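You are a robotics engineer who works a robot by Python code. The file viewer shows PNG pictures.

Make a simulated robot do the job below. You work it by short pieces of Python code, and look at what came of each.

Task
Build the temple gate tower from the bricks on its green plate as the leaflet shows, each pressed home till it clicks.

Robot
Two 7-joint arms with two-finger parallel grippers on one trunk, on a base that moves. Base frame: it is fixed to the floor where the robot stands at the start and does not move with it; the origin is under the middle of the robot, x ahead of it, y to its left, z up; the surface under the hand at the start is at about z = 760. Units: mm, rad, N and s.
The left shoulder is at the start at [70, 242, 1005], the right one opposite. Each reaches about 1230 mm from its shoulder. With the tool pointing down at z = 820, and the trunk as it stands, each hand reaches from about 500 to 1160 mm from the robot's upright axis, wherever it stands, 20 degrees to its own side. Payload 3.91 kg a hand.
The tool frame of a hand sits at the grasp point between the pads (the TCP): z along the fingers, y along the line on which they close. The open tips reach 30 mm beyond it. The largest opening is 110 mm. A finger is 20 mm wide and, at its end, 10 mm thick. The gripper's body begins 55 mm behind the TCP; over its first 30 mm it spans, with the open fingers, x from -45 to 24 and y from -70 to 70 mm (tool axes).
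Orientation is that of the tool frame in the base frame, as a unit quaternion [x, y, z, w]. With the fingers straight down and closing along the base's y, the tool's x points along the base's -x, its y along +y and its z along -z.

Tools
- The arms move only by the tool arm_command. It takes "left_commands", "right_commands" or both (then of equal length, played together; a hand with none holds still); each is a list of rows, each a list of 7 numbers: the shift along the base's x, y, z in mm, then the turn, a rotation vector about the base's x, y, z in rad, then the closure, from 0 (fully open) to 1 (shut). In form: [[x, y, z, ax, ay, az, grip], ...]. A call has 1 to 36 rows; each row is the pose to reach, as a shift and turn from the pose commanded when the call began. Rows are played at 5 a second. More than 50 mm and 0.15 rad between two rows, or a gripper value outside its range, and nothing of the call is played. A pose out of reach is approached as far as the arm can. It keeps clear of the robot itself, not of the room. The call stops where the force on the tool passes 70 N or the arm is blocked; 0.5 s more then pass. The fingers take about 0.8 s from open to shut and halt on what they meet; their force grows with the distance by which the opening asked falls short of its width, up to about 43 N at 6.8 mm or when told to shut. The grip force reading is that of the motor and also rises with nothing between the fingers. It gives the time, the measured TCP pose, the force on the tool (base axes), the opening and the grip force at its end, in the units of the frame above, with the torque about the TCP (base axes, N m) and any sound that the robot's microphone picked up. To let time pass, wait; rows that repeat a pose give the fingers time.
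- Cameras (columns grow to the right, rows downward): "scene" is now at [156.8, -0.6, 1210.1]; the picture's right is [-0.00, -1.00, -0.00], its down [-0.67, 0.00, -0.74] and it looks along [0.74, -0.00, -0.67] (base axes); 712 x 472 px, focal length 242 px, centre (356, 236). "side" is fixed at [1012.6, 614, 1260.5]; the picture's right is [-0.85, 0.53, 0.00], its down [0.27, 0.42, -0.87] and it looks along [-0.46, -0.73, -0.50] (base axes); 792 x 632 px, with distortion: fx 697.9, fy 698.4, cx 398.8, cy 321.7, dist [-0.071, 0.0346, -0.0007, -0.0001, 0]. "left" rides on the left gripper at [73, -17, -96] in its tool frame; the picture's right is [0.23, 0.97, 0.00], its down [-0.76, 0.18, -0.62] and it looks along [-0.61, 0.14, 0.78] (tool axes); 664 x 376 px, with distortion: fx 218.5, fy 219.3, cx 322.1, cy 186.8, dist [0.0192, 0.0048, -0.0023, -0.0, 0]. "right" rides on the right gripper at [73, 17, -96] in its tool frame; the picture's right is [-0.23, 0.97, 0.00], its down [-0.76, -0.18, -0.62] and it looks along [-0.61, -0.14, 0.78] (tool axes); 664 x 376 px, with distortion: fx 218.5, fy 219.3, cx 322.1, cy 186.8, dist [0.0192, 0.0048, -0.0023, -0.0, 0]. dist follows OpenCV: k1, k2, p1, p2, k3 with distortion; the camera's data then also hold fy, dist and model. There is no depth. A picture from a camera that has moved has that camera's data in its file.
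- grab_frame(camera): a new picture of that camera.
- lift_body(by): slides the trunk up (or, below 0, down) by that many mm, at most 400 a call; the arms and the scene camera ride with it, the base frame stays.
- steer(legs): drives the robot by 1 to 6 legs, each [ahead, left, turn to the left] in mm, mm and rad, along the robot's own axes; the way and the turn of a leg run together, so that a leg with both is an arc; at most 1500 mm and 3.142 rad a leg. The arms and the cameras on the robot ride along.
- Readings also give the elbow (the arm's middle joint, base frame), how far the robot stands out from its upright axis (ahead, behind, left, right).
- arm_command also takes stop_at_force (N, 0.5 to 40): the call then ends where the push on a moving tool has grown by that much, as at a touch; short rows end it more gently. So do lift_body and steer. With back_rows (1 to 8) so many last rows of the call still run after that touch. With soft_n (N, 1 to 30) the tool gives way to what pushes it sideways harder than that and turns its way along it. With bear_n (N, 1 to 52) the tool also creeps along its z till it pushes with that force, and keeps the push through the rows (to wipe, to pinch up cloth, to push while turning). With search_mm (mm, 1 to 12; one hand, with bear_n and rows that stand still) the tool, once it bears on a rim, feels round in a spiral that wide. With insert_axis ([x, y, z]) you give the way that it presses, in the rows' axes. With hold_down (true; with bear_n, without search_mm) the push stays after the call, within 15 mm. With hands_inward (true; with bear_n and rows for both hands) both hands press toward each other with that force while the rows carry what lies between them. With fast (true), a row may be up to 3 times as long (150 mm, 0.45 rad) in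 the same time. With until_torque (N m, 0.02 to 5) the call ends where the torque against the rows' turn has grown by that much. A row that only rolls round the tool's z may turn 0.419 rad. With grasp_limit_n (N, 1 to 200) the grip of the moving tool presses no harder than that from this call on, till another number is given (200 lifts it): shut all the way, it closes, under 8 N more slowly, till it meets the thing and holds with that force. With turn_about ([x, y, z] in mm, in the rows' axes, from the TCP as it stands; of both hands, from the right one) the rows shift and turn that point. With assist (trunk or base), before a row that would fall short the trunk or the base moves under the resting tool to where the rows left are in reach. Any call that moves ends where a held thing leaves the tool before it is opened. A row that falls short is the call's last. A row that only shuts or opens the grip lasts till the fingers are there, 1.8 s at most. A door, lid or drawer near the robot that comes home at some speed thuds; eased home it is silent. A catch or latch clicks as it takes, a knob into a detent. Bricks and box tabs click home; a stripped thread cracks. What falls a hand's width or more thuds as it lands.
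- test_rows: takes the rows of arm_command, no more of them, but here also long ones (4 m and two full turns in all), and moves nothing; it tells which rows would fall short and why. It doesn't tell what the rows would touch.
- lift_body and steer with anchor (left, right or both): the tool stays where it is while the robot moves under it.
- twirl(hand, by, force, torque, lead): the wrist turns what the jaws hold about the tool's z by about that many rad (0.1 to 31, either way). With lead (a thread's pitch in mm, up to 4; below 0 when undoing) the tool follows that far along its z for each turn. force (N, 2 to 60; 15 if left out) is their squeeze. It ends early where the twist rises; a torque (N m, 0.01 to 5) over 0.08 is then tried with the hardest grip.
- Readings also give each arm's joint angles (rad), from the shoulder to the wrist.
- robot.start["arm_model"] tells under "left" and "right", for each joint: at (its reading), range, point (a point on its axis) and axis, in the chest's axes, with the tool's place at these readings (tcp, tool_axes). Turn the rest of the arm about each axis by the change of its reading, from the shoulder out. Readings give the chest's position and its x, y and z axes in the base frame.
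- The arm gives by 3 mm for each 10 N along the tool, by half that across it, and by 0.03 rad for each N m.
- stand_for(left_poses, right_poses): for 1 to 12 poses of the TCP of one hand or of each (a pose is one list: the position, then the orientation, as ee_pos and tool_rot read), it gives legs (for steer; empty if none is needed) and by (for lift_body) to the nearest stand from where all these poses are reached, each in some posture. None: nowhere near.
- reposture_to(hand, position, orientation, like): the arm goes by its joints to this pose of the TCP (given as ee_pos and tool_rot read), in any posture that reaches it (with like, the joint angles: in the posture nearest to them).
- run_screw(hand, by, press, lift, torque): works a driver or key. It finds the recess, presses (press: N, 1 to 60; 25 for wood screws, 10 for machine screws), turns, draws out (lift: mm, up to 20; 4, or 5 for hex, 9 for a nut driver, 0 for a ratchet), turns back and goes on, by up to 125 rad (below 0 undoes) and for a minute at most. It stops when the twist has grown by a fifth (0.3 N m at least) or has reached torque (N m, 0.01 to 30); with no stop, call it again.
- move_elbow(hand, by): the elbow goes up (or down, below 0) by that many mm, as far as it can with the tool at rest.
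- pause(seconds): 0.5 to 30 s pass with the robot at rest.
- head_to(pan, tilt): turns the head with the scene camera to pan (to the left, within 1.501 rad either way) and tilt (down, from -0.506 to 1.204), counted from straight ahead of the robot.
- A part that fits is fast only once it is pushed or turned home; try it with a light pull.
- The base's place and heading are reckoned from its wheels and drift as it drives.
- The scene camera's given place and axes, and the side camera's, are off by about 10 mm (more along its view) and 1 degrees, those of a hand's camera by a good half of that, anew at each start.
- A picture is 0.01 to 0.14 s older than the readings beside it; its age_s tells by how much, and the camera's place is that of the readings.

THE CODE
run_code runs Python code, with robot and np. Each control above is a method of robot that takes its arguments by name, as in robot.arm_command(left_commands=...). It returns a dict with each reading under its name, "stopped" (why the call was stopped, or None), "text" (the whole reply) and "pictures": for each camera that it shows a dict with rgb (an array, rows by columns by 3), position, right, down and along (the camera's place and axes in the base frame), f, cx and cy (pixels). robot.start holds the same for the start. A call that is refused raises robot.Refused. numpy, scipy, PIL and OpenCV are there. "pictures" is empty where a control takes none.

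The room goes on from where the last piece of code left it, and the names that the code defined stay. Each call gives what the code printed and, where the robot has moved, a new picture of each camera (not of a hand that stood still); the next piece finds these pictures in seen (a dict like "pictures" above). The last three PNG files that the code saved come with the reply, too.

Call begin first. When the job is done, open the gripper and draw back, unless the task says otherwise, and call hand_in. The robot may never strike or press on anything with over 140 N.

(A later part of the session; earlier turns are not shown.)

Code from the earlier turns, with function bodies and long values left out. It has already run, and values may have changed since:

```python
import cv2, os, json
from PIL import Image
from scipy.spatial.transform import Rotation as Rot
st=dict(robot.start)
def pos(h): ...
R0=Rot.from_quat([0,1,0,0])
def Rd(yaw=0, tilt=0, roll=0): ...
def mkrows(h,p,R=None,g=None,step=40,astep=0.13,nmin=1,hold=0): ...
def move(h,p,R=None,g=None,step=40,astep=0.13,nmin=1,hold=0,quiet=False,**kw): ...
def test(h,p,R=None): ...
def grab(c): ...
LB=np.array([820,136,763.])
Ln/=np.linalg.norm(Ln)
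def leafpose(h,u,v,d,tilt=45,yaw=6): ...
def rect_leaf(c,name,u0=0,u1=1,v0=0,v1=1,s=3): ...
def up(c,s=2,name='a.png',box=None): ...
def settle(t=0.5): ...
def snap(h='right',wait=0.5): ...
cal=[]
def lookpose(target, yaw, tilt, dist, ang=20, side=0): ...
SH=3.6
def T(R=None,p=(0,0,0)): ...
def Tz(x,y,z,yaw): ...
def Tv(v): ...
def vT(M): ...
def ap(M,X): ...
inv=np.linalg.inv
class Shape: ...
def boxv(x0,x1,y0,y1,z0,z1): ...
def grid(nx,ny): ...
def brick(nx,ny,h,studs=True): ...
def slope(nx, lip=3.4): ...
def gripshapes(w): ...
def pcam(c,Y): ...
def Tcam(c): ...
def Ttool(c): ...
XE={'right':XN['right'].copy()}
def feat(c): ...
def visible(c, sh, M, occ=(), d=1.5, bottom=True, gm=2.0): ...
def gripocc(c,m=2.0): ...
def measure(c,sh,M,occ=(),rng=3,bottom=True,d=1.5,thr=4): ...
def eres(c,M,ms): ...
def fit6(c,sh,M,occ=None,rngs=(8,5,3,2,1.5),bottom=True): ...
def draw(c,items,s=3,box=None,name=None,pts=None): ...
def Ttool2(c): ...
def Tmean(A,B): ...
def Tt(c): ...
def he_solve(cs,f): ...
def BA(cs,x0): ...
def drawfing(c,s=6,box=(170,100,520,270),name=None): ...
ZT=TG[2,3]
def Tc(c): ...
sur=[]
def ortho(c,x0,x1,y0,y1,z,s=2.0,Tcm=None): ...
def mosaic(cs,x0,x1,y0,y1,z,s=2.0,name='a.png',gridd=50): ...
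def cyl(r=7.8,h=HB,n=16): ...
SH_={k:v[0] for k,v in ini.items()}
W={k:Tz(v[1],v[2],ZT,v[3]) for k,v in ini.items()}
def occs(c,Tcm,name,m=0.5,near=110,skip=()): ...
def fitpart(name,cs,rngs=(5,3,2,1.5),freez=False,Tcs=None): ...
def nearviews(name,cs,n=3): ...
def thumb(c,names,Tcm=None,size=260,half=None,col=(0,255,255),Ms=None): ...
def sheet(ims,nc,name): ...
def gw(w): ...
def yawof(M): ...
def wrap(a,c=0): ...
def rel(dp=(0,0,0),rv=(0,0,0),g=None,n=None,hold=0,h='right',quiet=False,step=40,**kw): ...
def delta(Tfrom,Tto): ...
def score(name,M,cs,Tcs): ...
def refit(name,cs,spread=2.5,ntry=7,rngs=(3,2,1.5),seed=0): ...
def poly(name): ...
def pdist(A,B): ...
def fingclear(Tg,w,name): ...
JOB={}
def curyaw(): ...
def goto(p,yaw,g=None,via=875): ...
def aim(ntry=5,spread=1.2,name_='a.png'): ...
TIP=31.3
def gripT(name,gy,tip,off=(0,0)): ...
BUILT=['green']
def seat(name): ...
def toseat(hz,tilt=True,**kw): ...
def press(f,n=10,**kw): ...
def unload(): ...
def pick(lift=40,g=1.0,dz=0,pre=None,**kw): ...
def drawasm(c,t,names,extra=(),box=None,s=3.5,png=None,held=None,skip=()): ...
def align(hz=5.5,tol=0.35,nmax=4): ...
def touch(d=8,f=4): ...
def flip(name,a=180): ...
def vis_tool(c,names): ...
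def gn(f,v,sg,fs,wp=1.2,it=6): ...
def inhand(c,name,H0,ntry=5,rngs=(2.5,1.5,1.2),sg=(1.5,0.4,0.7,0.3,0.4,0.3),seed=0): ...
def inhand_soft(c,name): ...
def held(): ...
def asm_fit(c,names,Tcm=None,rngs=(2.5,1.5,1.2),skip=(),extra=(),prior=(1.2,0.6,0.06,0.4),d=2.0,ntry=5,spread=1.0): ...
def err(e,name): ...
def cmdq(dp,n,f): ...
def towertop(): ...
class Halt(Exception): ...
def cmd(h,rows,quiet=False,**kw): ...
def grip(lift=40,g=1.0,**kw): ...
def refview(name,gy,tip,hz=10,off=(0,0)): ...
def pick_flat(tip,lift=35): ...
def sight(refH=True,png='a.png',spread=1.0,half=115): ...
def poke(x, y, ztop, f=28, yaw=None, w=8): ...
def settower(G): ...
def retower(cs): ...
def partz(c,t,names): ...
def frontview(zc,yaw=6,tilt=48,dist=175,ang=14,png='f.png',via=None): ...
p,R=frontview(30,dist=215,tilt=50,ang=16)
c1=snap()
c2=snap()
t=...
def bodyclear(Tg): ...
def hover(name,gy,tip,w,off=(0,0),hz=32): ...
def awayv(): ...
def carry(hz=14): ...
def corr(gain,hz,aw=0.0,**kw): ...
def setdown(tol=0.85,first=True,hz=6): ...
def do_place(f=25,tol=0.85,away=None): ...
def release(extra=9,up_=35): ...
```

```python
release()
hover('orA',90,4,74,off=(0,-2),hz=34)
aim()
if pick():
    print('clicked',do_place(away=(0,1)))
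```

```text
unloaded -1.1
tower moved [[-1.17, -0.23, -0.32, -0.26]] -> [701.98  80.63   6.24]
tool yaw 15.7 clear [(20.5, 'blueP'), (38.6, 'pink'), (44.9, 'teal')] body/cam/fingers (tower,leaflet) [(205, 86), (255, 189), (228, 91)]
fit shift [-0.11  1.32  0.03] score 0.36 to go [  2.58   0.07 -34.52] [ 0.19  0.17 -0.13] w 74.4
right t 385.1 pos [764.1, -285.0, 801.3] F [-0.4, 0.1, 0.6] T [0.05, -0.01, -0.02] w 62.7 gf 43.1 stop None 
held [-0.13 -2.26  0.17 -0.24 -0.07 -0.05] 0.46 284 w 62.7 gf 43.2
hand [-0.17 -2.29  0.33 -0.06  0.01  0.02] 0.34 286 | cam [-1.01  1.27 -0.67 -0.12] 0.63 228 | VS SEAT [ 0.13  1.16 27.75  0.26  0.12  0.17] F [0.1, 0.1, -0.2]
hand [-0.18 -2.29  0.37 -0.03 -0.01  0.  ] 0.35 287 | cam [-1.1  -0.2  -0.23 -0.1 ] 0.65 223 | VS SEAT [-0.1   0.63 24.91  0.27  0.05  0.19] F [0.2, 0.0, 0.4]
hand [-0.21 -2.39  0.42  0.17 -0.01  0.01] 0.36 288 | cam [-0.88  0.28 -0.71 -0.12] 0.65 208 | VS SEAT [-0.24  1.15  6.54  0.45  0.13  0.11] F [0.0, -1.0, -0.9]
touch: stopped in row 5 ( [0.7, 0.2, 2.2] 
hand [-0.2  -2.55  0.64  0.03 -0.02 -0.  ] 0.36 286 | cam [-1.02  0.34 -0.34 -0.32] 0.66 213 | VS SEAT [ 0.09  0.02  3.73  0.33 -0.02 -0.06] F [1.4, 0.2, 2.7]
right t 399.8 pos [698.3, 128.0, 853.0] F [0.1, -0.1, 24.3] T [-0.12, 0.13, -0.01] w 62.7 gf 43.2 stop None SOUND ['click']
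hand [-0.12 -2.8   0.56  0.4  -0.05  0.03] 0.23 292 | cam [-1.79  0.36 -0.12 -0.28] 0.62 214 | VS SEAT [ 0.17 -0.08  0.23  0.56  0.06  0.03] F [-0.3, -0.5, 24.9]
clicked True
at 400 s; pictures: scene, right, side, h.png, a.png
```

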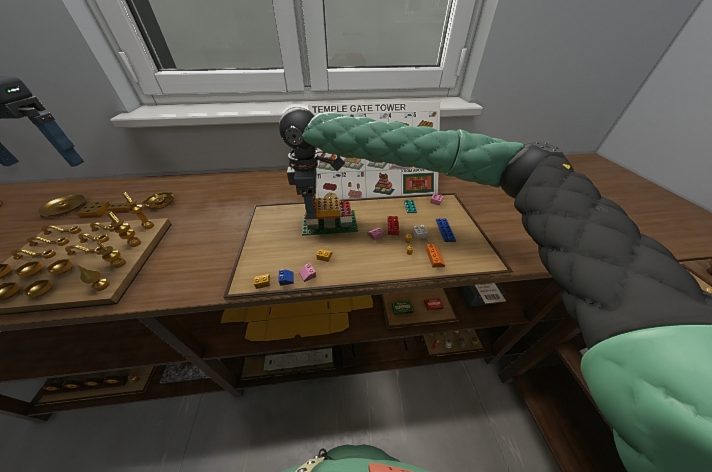

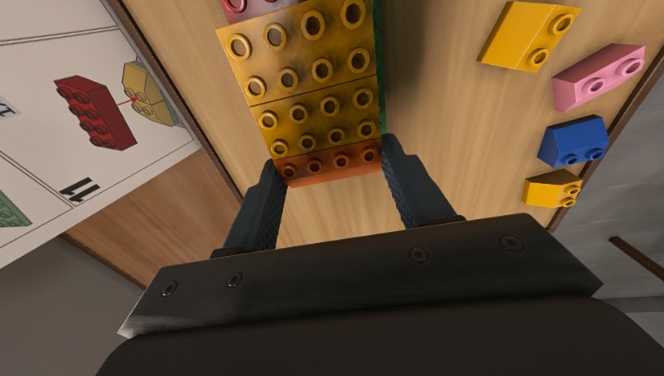

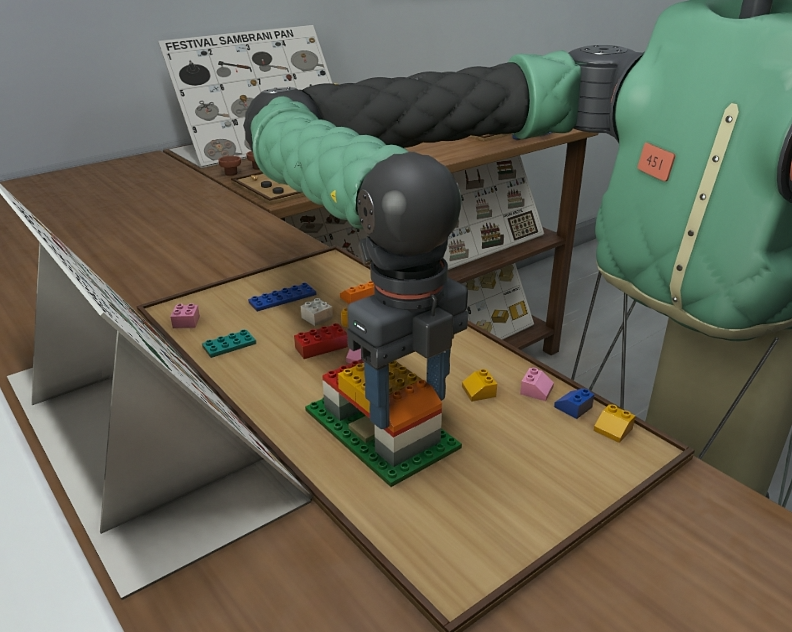

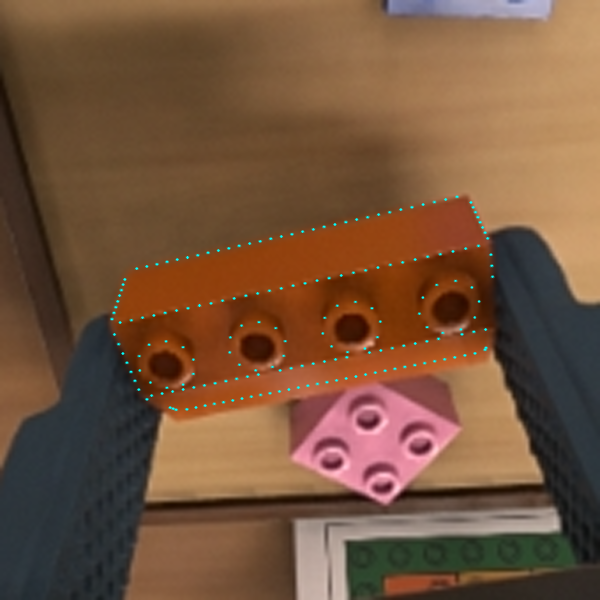

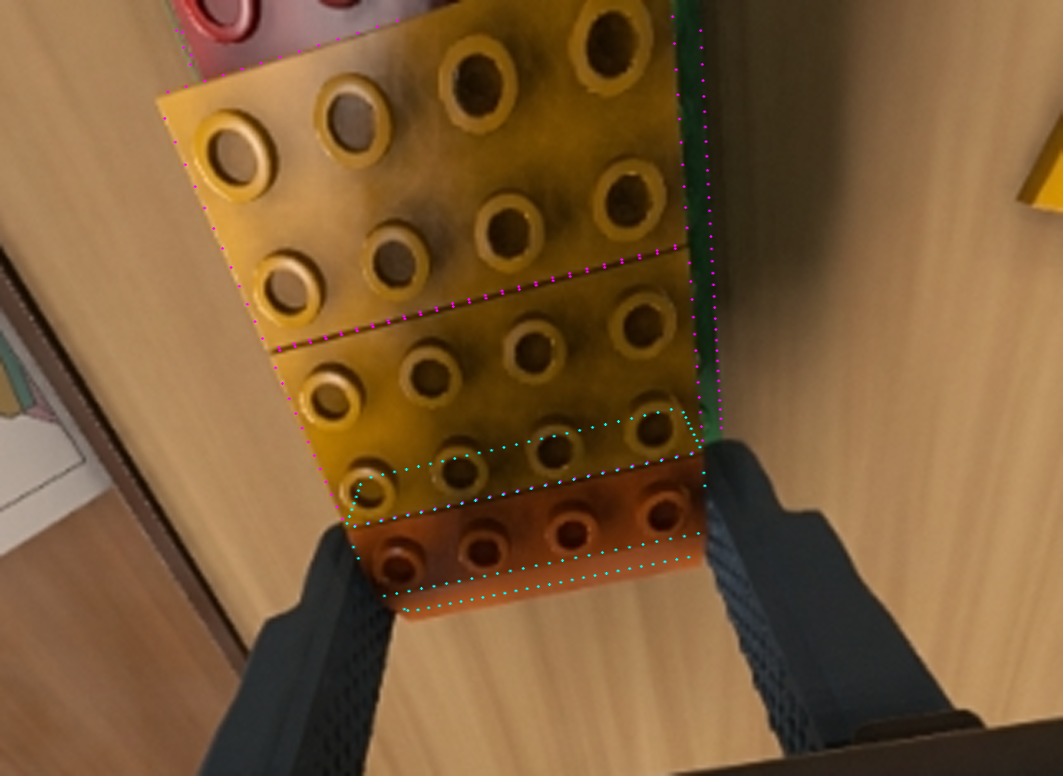

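```python
ch=JOB['c'];Hh=JOB['H'].copy()
release()
for lip in (3.4,4.5,5.5,6.4,7.2,8):
    out=[]
    for k in ('orB','pinkB','ysA','pinkA','ysB'):
        old=(SH_[k],W[k].copy());SH_[k]=slope(4 if k[0]=='o' else 2,lip)
        cs=nearviews(k,sur+cal,2);sc=np.mean([refit(k,[c],1.2,3) for c in cs]);out.append(round(sc,2))
        SH_[k],W[k]=old
    print(lip,out,np.mean(out))
```

```text
unloaded -0.9
tower moved [[0.08, 0.07, 0.07, -0.19]] -> [702.05  80.71   6.05]
3.4 [np.float64(0.57), np.float64(0.59), np.float64(0.57), np.float64(0.45), np.float64(0.59)] 0.554
4.5 [np.float64(0.6), np.float64(0.63), np.float64(0.61), np.float64(0.5), np.float64(0.64)] 0.596
5.5 [np.float64(0.64), np.float64(0.67), np.float64(0.65), np.float64(0.57), np.float64(0.69)] 0.6439999999999999
6.4 [np.float64(0.66), np.float64(0.69), np.float64(0.68), np.float64(0.61), np.float64(0.74)] 0.6759999999999999
7.2 [np.float64(0.66), np.float64(0.69), np.float64(0.68), np.float64(0.61), np.float64(0.74)] 0.6759999999999999
8 [np.float64(0.65), np.float64(0.68), np.float64(0.66), np.float64(0.58), np.float64(0.71)] 0.656
at 407 s; pictures: scene, right, side
```

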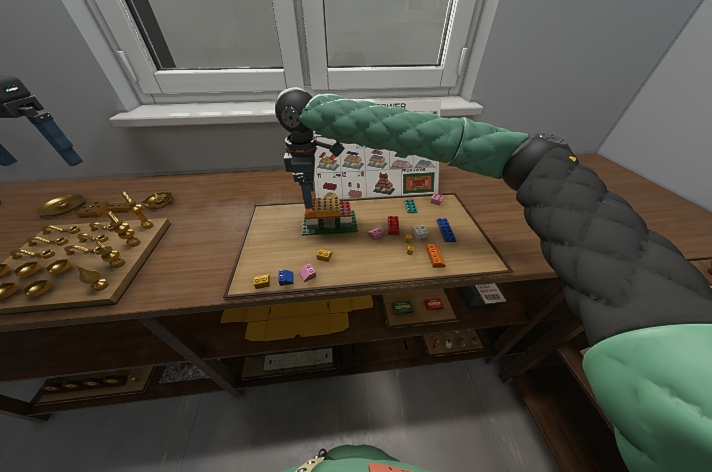

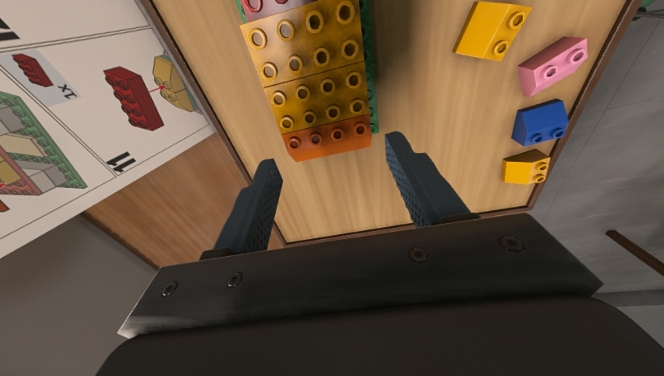

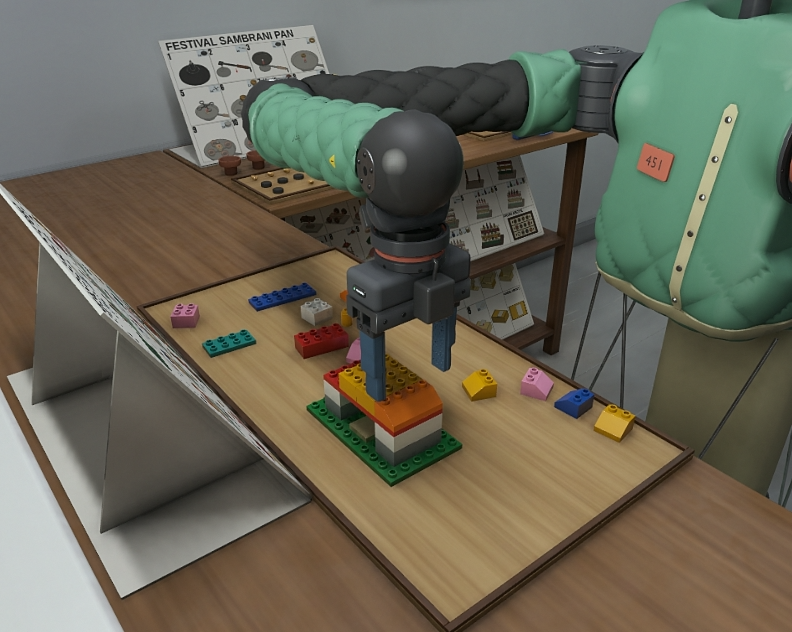

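```python
S24=slope(4,6.6);S22=slope(2,6.6)
for k in ('orA','orB'): SH_[k]=S24
for k in ('pinkA','pinkB','ysA','ysB','blueS'): SH_[k]=S22
for k in ('orB','pinkA','pinkB','ysA','ysB','blueS'):
    sc=refit(k,nearviews(k,sur+cal,3),1.5,5);print(k,vT(W[k])[[0,1,5]],round(sc,2))
def inhand(c,name,H0,ntry=5,rngs=(2.5,1.5,1.2),sg=(1.5,0.4,0.7,0.3,0.4,0.3),seed=0):
    Xi=inv(XE['right']);sh=SH_[name];rs=np.random.RandomState(seed);best=(-1e9,);sg=np.array(sg,float)
    ti=inv(Tc(c));oc=gripocc(c,0.3)+[(SH_[k],ti@W[k],0.8) for k in BUILT[-6:] if k!=name]
    def Hv(v):
        M=H0.copy();M[:3,3]+=v[:3];M[:3,:3]=Rot.from_rotvec(np.radians(v[3:])).as_matrix()@H0[:3,:3];return M
    for i in range(ntry):
        v=rs.randn(6)*sg*0.6*(i>0)
        for rg in rngs:
            ms=measure(c,sh,Xi@Hv(v),oc,rg,d=1.0,thr=3)
            v=gn(lambda v:eres(c,Xi@Hv(v),ms),v,sg,max(0.4,rg/4),0.8)
        ms=measure(c,sh,Xi@Hv(v),oc,1.5,d=1.0,thr=3);nv=len(visible(c,sh,Xi@Hv(v),oc,1.0)[0])
        sc=(ms[3]*np.exp(-0.5*(eres(c,Xi@Hv(v),ms)/ms[3]/0.5)**2)).sum()/max(nv,1)-0.004*((v/sg)**2).sum()
        if sc>best[0]: best=(sc,Hv(v),v,nv)
    return best
hover('orB',-90,4.5,72,off=(0,-2),hz=34)
aim()
if pick():
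    print('clicked',do_place(away=(0,-1)))
```

```text
orB [ 563.73 -202.4  -176.72] 0.56
pinkA [649.88 -52.23 -58.3 ] 0.43
pinkB [507.9  118.62  31.12] 0.58
ysA [ 568.06   83.49 -105.52] 0.6
ysB [486.69 220.18 -73.86] 0.55
blueS [ 494.16  166.62 -169.06] 0.42
tool yaw 93.3 clear [(26.3, 'white22'), (34.6, 'blueP'), (40.2, 'rndA')] body/cam/fingers (tower,leaflet) [(133, 235), (230, 306), (168, 225)]
fit shift [-0.24 -0.29 -0.28] score 0.73 to go [  0.54   0.77 -36.09] [ 0.05 -0.02 -0.04] w 71.9
right t 415.1 pos [563.0, -200.6, 802.9] F [0.2, -0.8, 0.4] T [0.01, -0.06, 0.02] w 62.6 gf 42.9 stop None 
held [ 0.15  0.16  0.03 -0.16 -0.01 -0.09] 0.44 249 w 62.6 gf 43.1
hand [ 0.15  0.27  0.25  0.04 -0.03 -0.01] 0.41 248 | cam [ 0.22 -0.58 -0.53  0.16] 0.58 401 | VS SEAT [ 0.21  2.6  28.55  0.17 -0.1   0.38] F [0.2, -0.5, 0.4]
hand [ 0.17  0.27  0.18  0.05 -0.03 -0.02] 0.39 248 | cam [ 0.54 -0.69 -0.25  0.12] 0.56 406 | VS SEAT [ 0.2   1.99 25.14  0.15 -0.17 -0.15] F [0.1, -0.7, -0.2]
hand [ 0.2   0.27  0.37  0.05 -0.01 -0.01] 0.40 249 | cam [-0.15 -0.7   0.33  0.07] 0.59 358 | VS SEAT [-0.17  1.89  7.51  0.15 -0.14 -0.2 ] F [-0.4, -0.9, 0.2]
touch: stopped in row 5 ( [1.0, 0.4, 2.2] 
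hand [0.22 0.26 0.33 0.04 0.   0.  ] 0.40 249 | cam [1.07 0.63 0.04 0.15] 0.58 349 | VS SEAT [-0.1  -0.01  3.31  0.08 -0.1  -0.08] F [1.7, 0.6, 1.0]
right t 429.6 pos [707.5, 35.5, 853.0] F [-2.3, -1.0, 25.2] T [-0.07, 0.06, 0.01] w 62.6 gf 43.1 stop None SOUND ['click']
hand [ 0.24  0.35 -0.    0.15 -0.01 -0.04] 0.33 249 | cam [ 0.17 -0.24 -0.28  0.19] 0.58 362 | VS SEAT [-0.07  0.03 -0.65  0.17  0.02 -0.1 ] F [-1.4, -1.1, 23.1]
clicked True
at 430 s; pictures: scene, right, side, h.png, a.png
```

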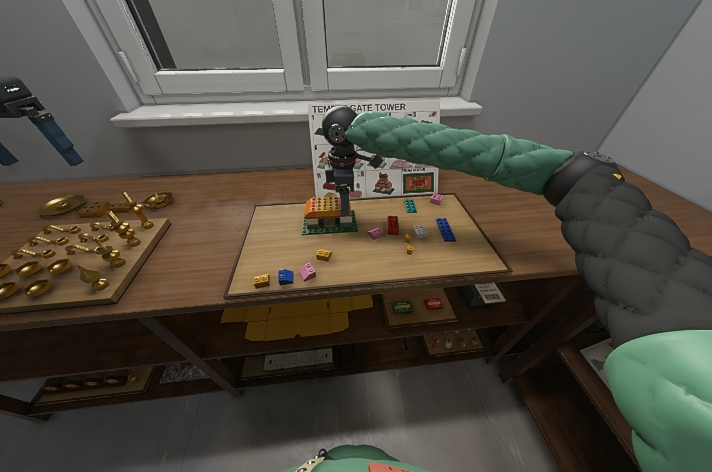

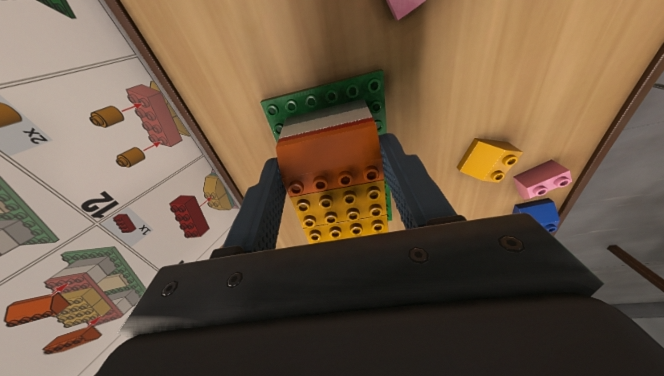

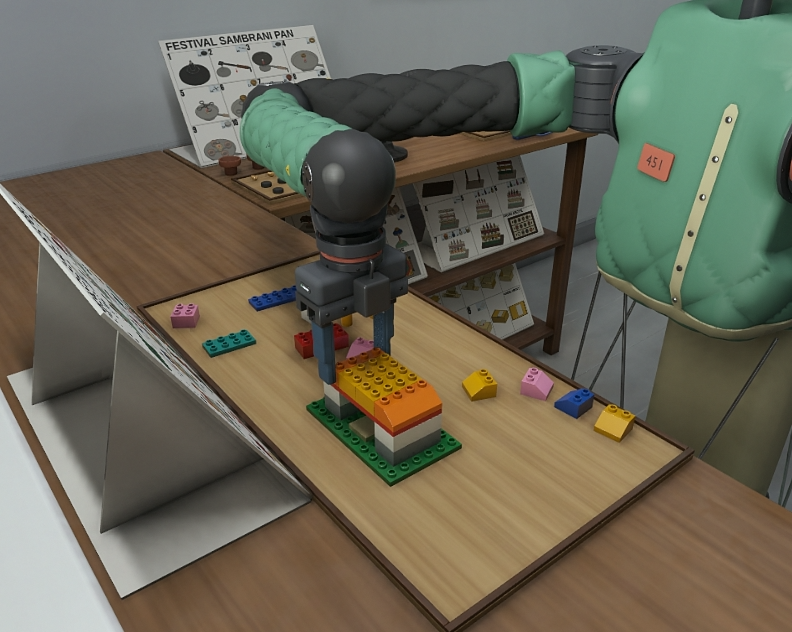

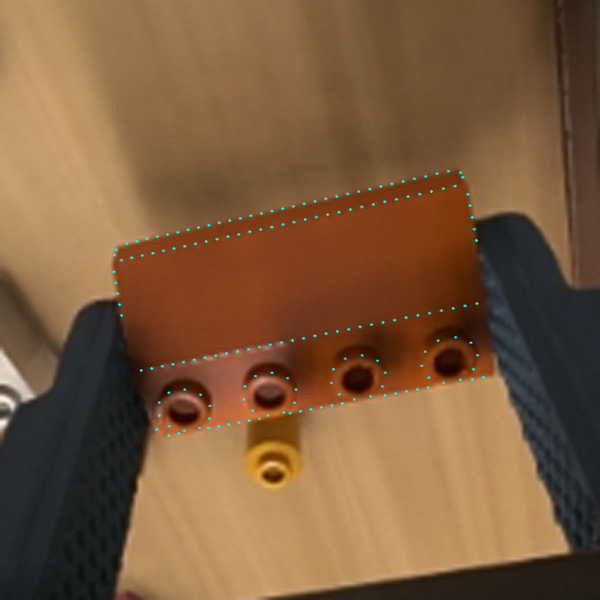

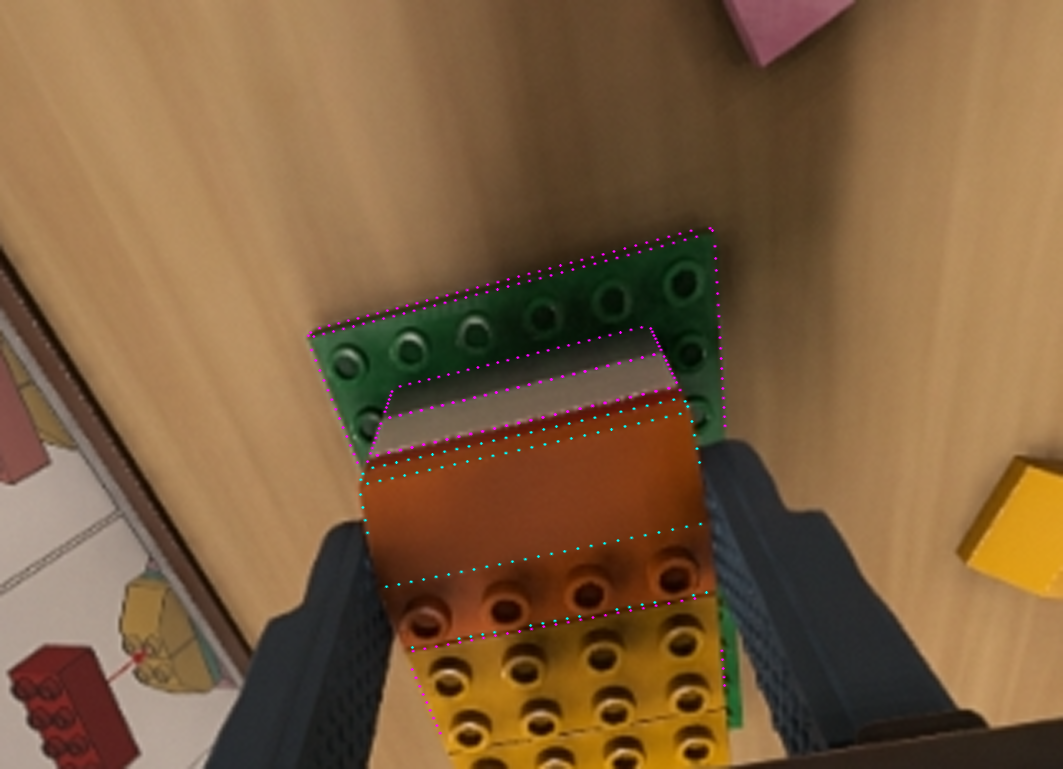

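```python
release()
flip('blueP')
hover('blueP',-90,1.3,106,hz=28)
aim()
pick_flat(1.3)
print('clicked',do_place(f=33))
```

```text
unloaded 0.7
tower moved [[0.14, -0.8, 0.35, -0.25]] -> [702.27  79.92   5.8 ]
tool yaw 90.7 clear [(50.1, 'white22'), (55.8, 'teal'), (57.0, 'pink')] body/cam/fingers (tower,leaflet) [(195, 144), (295, 219), (231, 121)]
fit shift [-0.71 -0.14 -0.09] score 0.79 to go [ -0.16   3.61 -27.41] [ 0.13 -0.32 -0.25] w 105.7
touch: stopped in row 8 ( [0.2, 1.0, 1.4] 
touch z 798.3 f 0.38
right t 446.6 pos [670.8, -257.6, 799.1] F [0.6, 1.2, -0.2] T [0.04, 0.0, 0.0] w 94.3 gf 42.8 stop None 
held [ 0.2   0.97 -0.15  0.13  0.02 -0.02] 0.55 272 w 94.3 gf 43.5
hand [ 0.2   1.03 -0.14  0.24  0.   -0.03] 0.54 272 | cam [-0.7  -1.19 -0.49  0.03] 0.48 635 | VS SEAT [-0.14  0.78 14.05  0.25  0.19 -0.3 ] F [0.1, 0.6, -0.1]
hand [ 0.23  1.07 -0.01  0.1  -0.01 -0.03] 0.52 272 | cam [-0.51 -0.15 -0.17 -0.  ] 0.48 671 | VS SEAT [-0.74 -0.08  6.32  0.24  0.26  0.22] F [-0.8, 0.5, -0.5]
touch: stopped in row 6 ( [-0.1, 1.2, 2.5] 
hand [ 0.25  1.12  0.12 -0.05 -0.02 -0.03] 0.50 272 | cam [ 0.24  0.1  -0.78 -0.06] 0.48 682 | VS SEAT [-0.03 -0.07  3.4   0.11  0.11  0.02] F [0.9, 0.7, 1.1]
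right t 460.4 pos [703.6, 80.1, 869.8] F [0.0, -1.2, 33.6] T [-0.03, 0.07, -0.05] w 94.3 gf 42.8 stop None SOUND ['click']
hand [ 0.23  1.09  0.28 -0.12 -0.03 -0.08] 0.49 272 | cam [-0.57 -0.88 -1.   -0.06] 0.46 678 | VS SEAT [ 0.01 -0.08 -0.26 -0.19  0.2  -0.07] F [-1.1, -1.1, 34.3]
clicked True
at 461 s; pictures: scene, right, side, h.png, a.png
```

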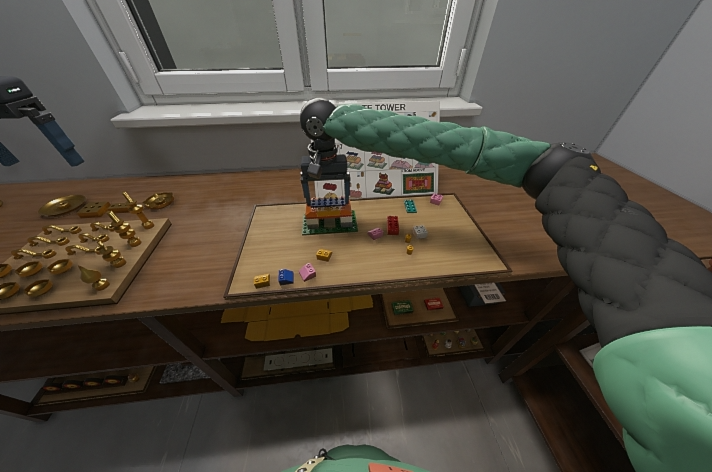

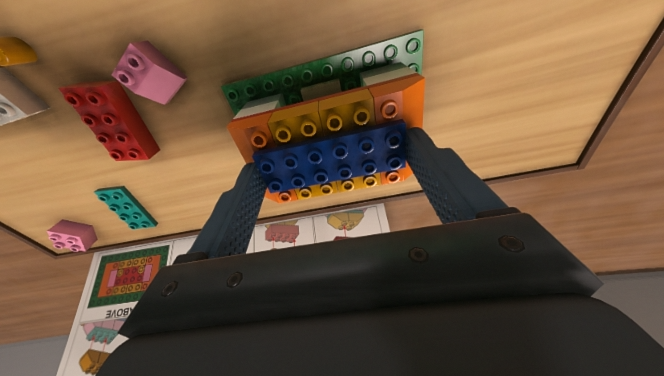

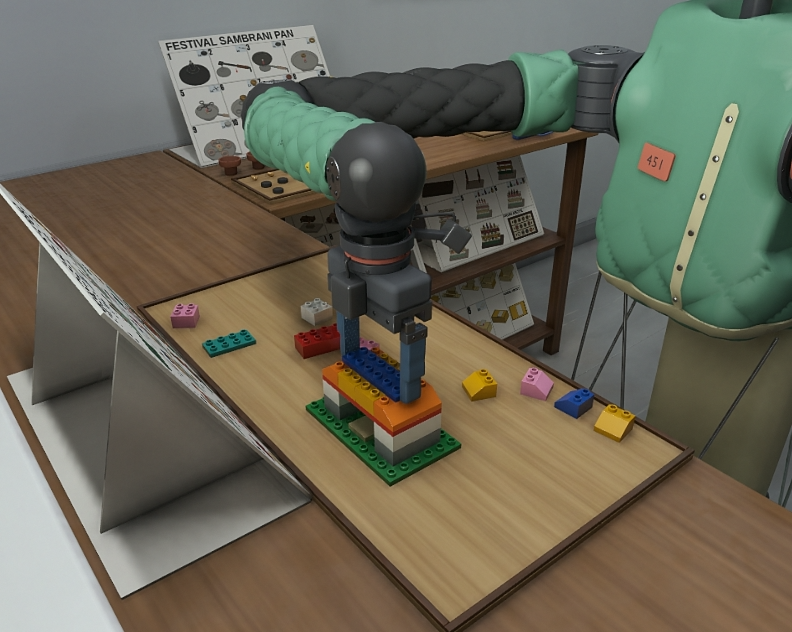

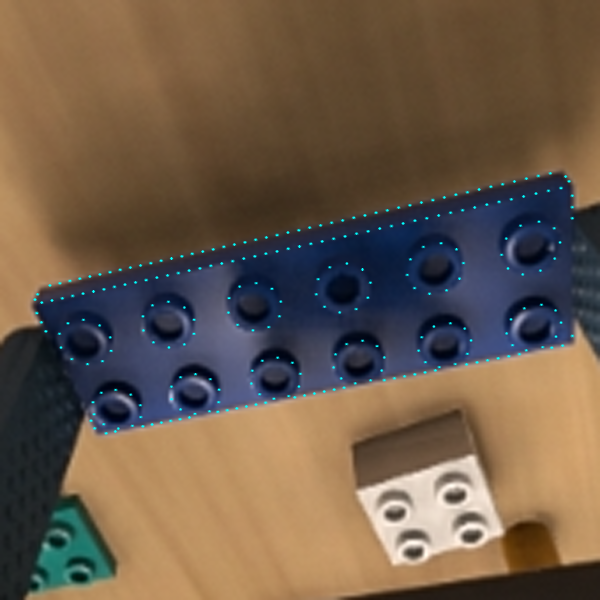

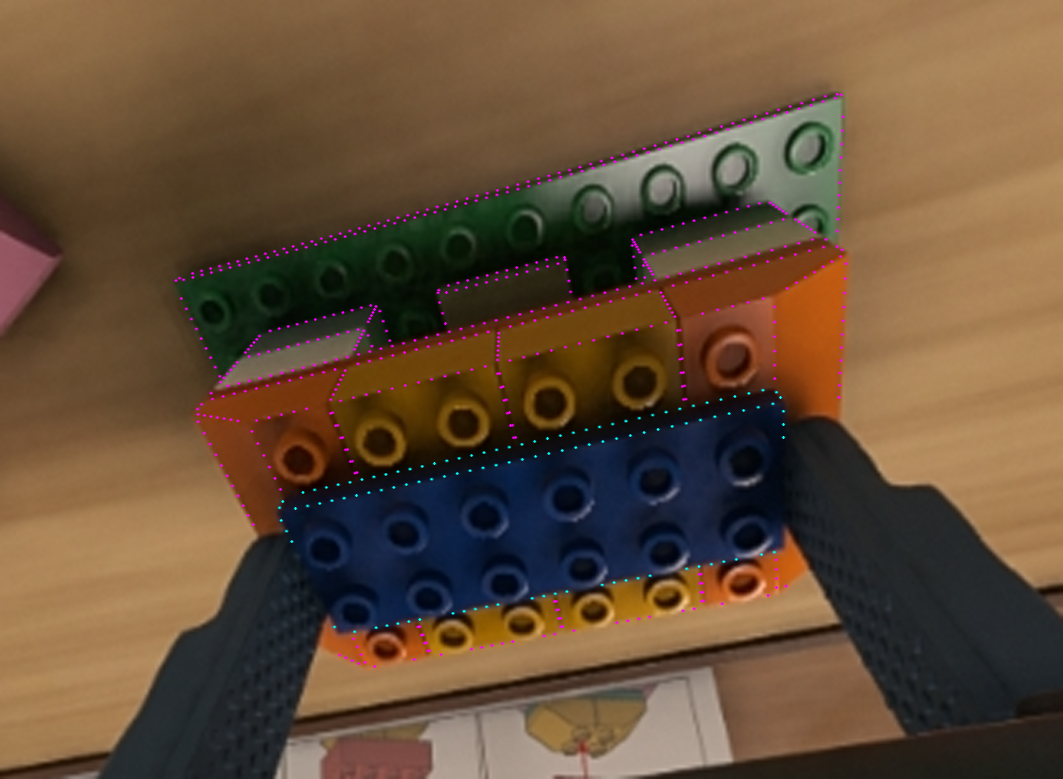

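```python
release()
flip('pink',-90)
hover('pink',90,8,42)
aim()
if pick():
    print('clicked',do_place(f=20))
```

```text
unloaded 1.2
tower moved [[0.85, -0.18, -0.36, 0.11]] -> [703.14  79.83   5.91]
tool yaw -29.4 clear [(41.8, 'teal'), (88.4, 'teal'), (147.0, 'red')] body/cam/fingers (tower,leaflet) [(194, 19), (177, 115), (230, 33)]
fit shift [-0.36  0.87 -0.32] score 0.68 to go [ -0.7   -0.66 -33.05] [-0.02  0.2  -0.27] w 41.8
right t 475.8 pos [814.5, -265.6, 806.2] F [0.0, 1.0, -0.8] T [-0.04, -0.01, -0.01] w 30.5 gf 43.0 stop None 
held [-0.25 -0.45 -0.09  0.18 -0.01  0.03] 0.57 121 w 30.5 gf 43.5
hand [-0.16 -0.49  0.2  -0.1   0.03 -0.01] 0.60 121 | cam [ 0.04 -0.17 -0.14 -0.14] 0.6 419 | VS SEAT [ 0.12 -0.82 13.31  0.02  0.21 -0.17] F [0.3, -0.6, -0.6]
hand [-0.17 -0.47  0.2  -0.05  0.05 -0.01] 0.65 121 | cam [ 0.26  0.26 -0.29 -0.11] 0.62 403 | VS SEAT [ 0.23 -0.16  5.79  0.01  0.23 -0.16] F [0.5, -0.8, -0.9]
touch: stopped in row 5 ( [0.6, 0.7, 0.9] 
hand [-0.17 -0.47  0.15 -0.02  0.06 -0.04] 0.61 121 | cam [ 0.05 -0.27 -0.48 -0.24] 0.61 396 | VS SEAT [ 0.2  -0.34  3.76  0.17  0.23 -0.31] F [0.5, -0.1, 1.5]
right t 489.7 pos [702.5, 80.1, 884.4] F [-1.0, -0.3, 20.5] T [-0.17, -0.16, -0.03] w 30.5 gf 42.8 stop None SOUND ['click']
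hand [-0.19 -0.63  0.28  0.11  0.06 -0.06] 0.52 121 | cam [-0.18 -0.1  -1.08 -0.23] 0.61 392 | VS SEAT [ 0.19 -0.34  0.7  -0.11 -0.09 -0.32] F [-1.3, -0.1, 20.0]
clicked True
at 490 s; pictures: scene, right, side, h.png, a.png
```

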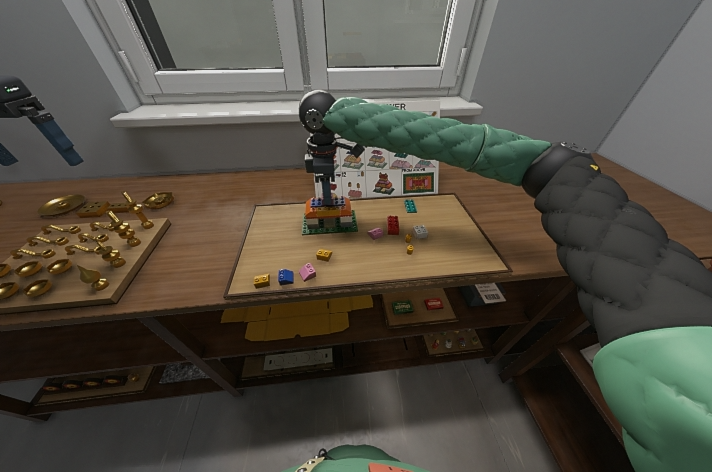

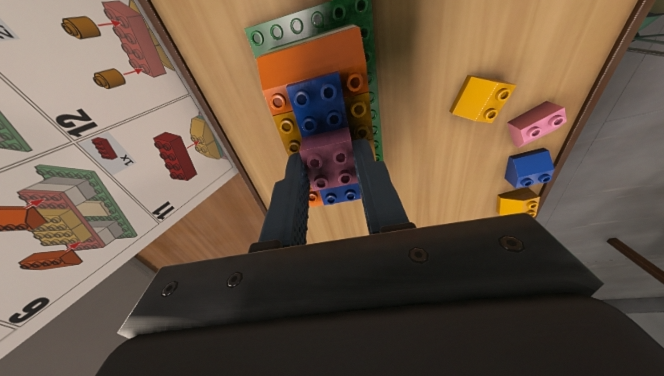

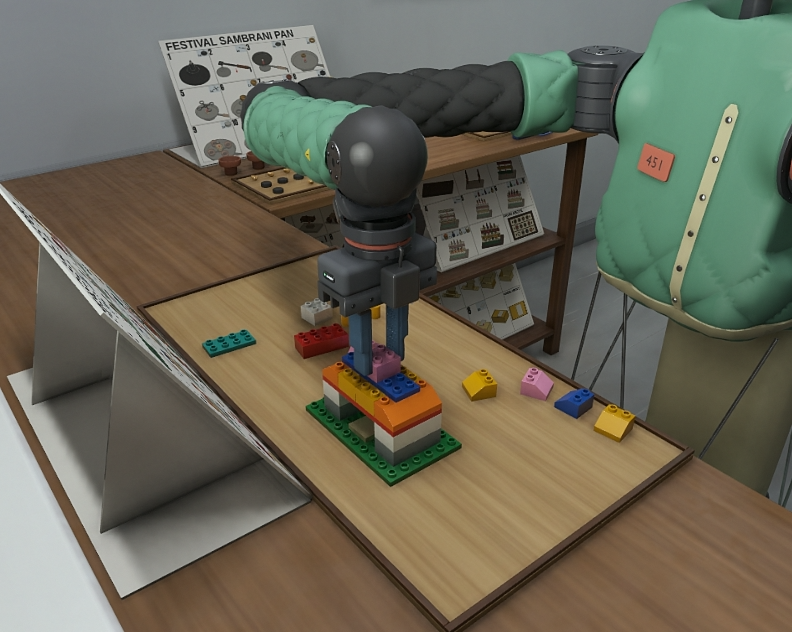

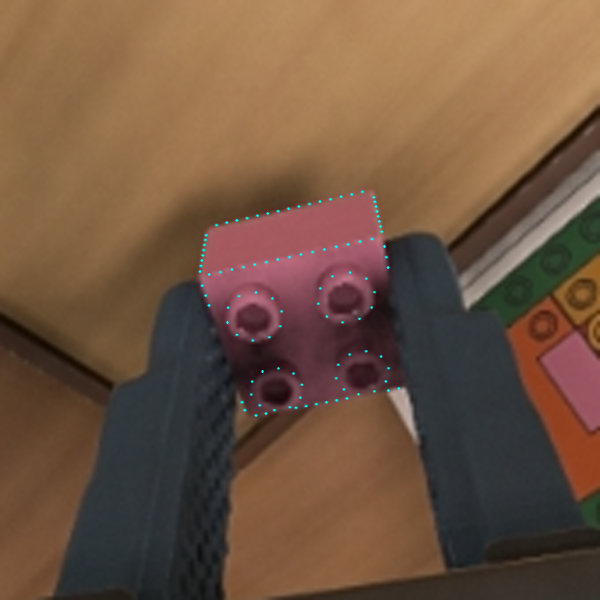

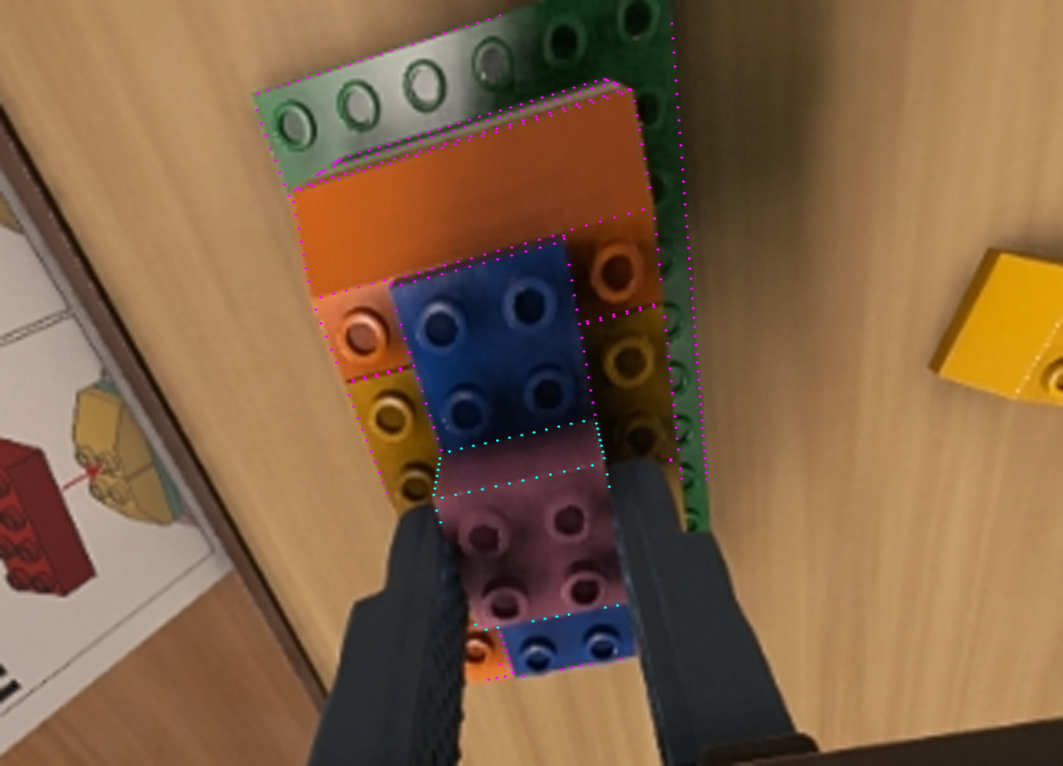

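```python
release()
hover('pinkA',90,4.5,42,off=(0,-2),hz=34)
aim()
if pick():
    print('clicked',do_place(f=20,away=(0,1)))
```

```text
unloaded 1.2
tower moved [[-0.69, 0.11, 0.26, 0.35]] -> [702.44  79.87   6.26]
tool yaw 31.7 clear [(1.3, 'red'), (28.2, 'green'), (49.5, 'greyB')] body/cam/fingers (tower,leaflet) [(17, 148), (81, 259), (19, 160)]
fit shift [-1.06 -0.17 -0.27] score 0.62 to go [ -1.19  -0.12 -34.02] [ 0.02  0.2  -0.39] w 42.3
right t 504.2 pos [646.7, -51.5, 802.0] F [0.4, 0.1, 1.9] T [0.03, -0.02, -0.01] w 30.6 gf 42.8 stop None 
held [-0.17  0.47  0.37  0.2   0.04 -0.12] 0.67 154 w 30.6 gf 42.8
hand [-0.21  0.18  0.69 -0.1   0.04 -0.09] 0.65 154 | cam [-0.39 -0.82 -0.55 -0.2 ] 0.68 352 | VS SEAT [ 0.14  2.32 28.25 -0.05  0.1   0.23] F [0.1, 0.3, -0.4]
hand [-0.24  0.21  0.66 -0.07  0.05 -0.08] 0.67 154 | cam [-0.18  0.18 -0.19 -0.1 ] 0.72 344 | VS SEAT [ 0.03  2.14 25.17 -0.08  0.09 -0.22] F [0.8, 0.0, 0.1]
hand [-0.19  0.07  0.74  0.34  0.02 -0.04] 0.66 107 | cam [ 0.28 -0.43 -0.49 -0.08] 0.7 318 | VS SEAT [-0.42  1.    6.07  0.32  0.08 -0.18] F [-0.1, 0.0, -0.7]
touch: stopped in row 5 ( [-0.7, 0.8, 1.6] 
hand [-0.14  0.15  0.66  0.3   0.04 -0.02] 0.72 103 | cam [ 0.34 -0.05 -0.81 -0.28] 0.71 317 | VS SEAT [ 0.14 -0.    3.6   0.22  0.12  0.21] F [0.4, -0.2, 1.5]
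right t 518.8 pos [699.5, 109.7, 878.7] F [-1.9, -1.5, 18.1] T [0.06, -0.01, -0.06] w 30.6 gf 42.6 stop None SOUND ['click']
hand [-0.1   0.5   0.31  0.    0.05 -0.02] 0.60 93 | cam [-0.34 -0.37 -0.45 -0.22] 0.69 316 | VS SEAT [0.2  0.36 0.06 0.12 0.01 0.19] F [-1.3, -1.8, 19.7]
clicked True
at 519 s; pictures: scene, right, side, h.png, a.png
```

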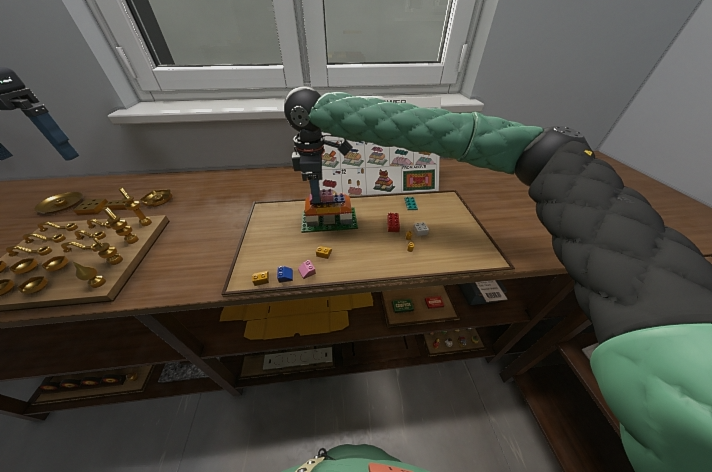

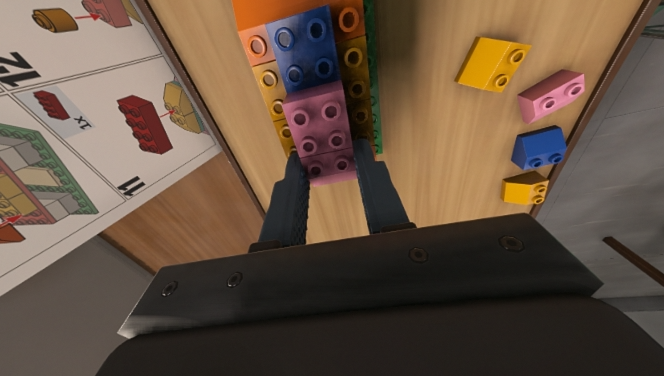

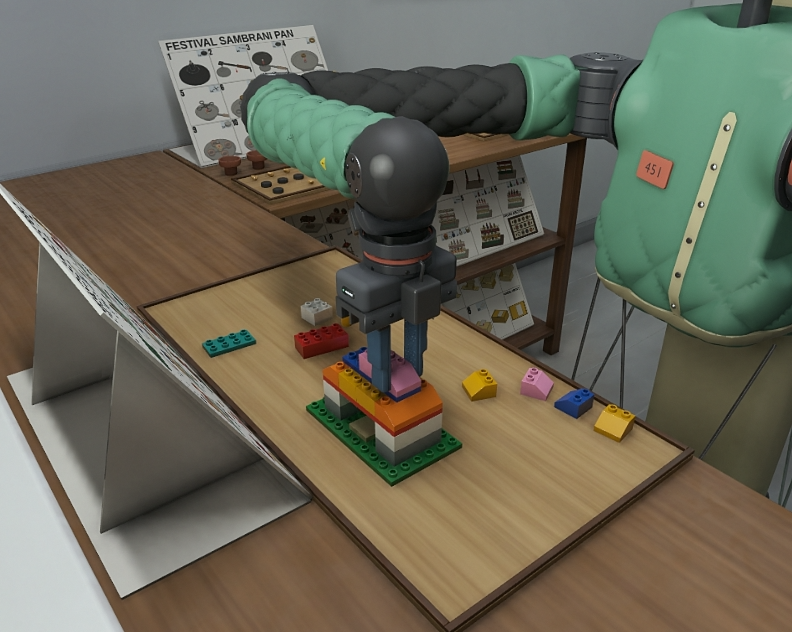

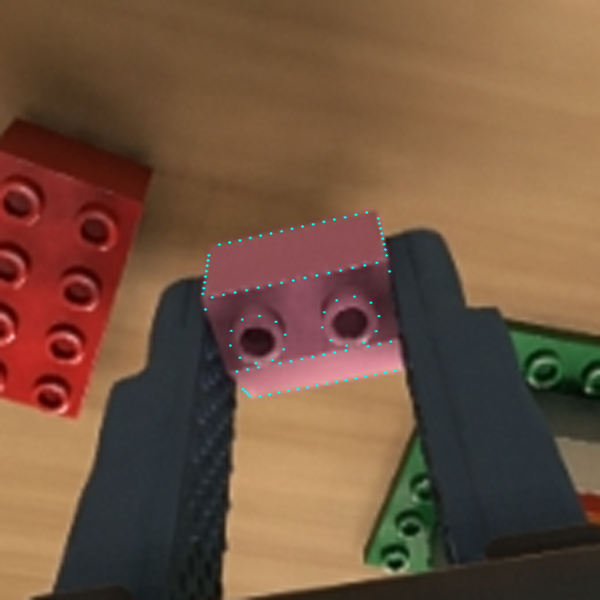

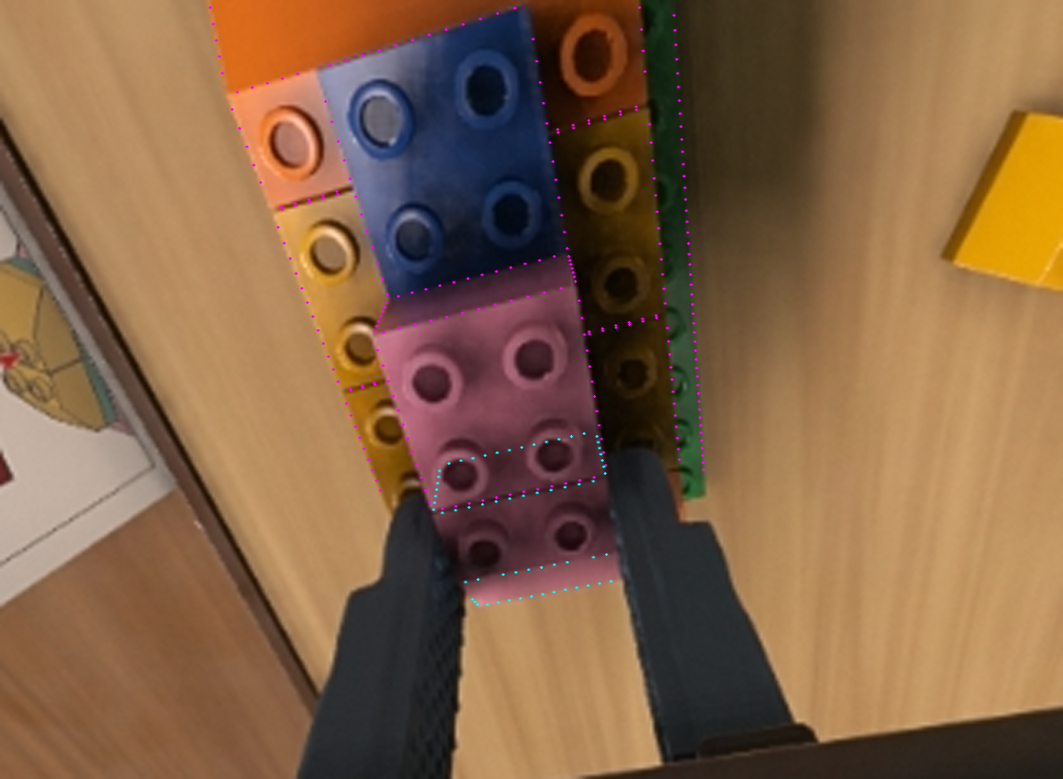

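```python
release()
Tg=W['pinkB']@gripT('pinkB',-90,6,(0,-2))
move('right',[600,100,pos('right')[2]+15],Rd(20),quiet=True)
rows=mkrows('right',Tg[:3,3]+[0,0,100],Rd(-58.9));last=np.array(rows[-1])
rows+=[list(last+[0,0,-50,0,0,0,0]),list(last+[0,0,-100,0,0,0,0])]
t_=robot.test_rows(right_commands=rows)['text'];print(t_)
if 'every row' in t_:
    hover('pinkB',-90,6,40,off=(0,-2),hz=34)
    aim();print(st['right_joint angles'])
    c=JOB['c']
    im,_=ortho(c,455,545,60,180,ZT,8);im=im.copy()
    Tg=W['pinkB']@JOB['G']
    for sg in(1,-1):
        F=ap(Tg,[(-10,sg*21,30),(10,sg*21,30),(10,sg*31,30),(-10,sg*31,30)])
        cv2.polylines(im,[np.c_[(180-F[:,1])*8,(545-F[:,0])*8].astype(np.int32)],True,(0,255,255),1)
    Image.fromarray(im).save('b.png')
```

```text
unloaded 1.4
tower moved [[-0.43, 0.25, 0.05, 0.21]] -> [701.99  80.07   6.48]
every row is in reach
tool yaw -58.9 clear [(19.4, 'blueS'), (26.3, 'ysA'), (32.9, 'blueS')] body/cam/fingers (tower,leaflet) [(64, 242), (121, 314), (95, 255)]
fit shift [-0.12 -0.52  0.49] score 0.68 to go [  1.1   -0.08 -35.34] [0.1  0.05 0.44] w 39.5
[1.679, 0.321, -1.606, 2.155, 1.649, -1.513, 2.855]
at 532 s; pictures: scene, right, side, a.png, b.png
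```

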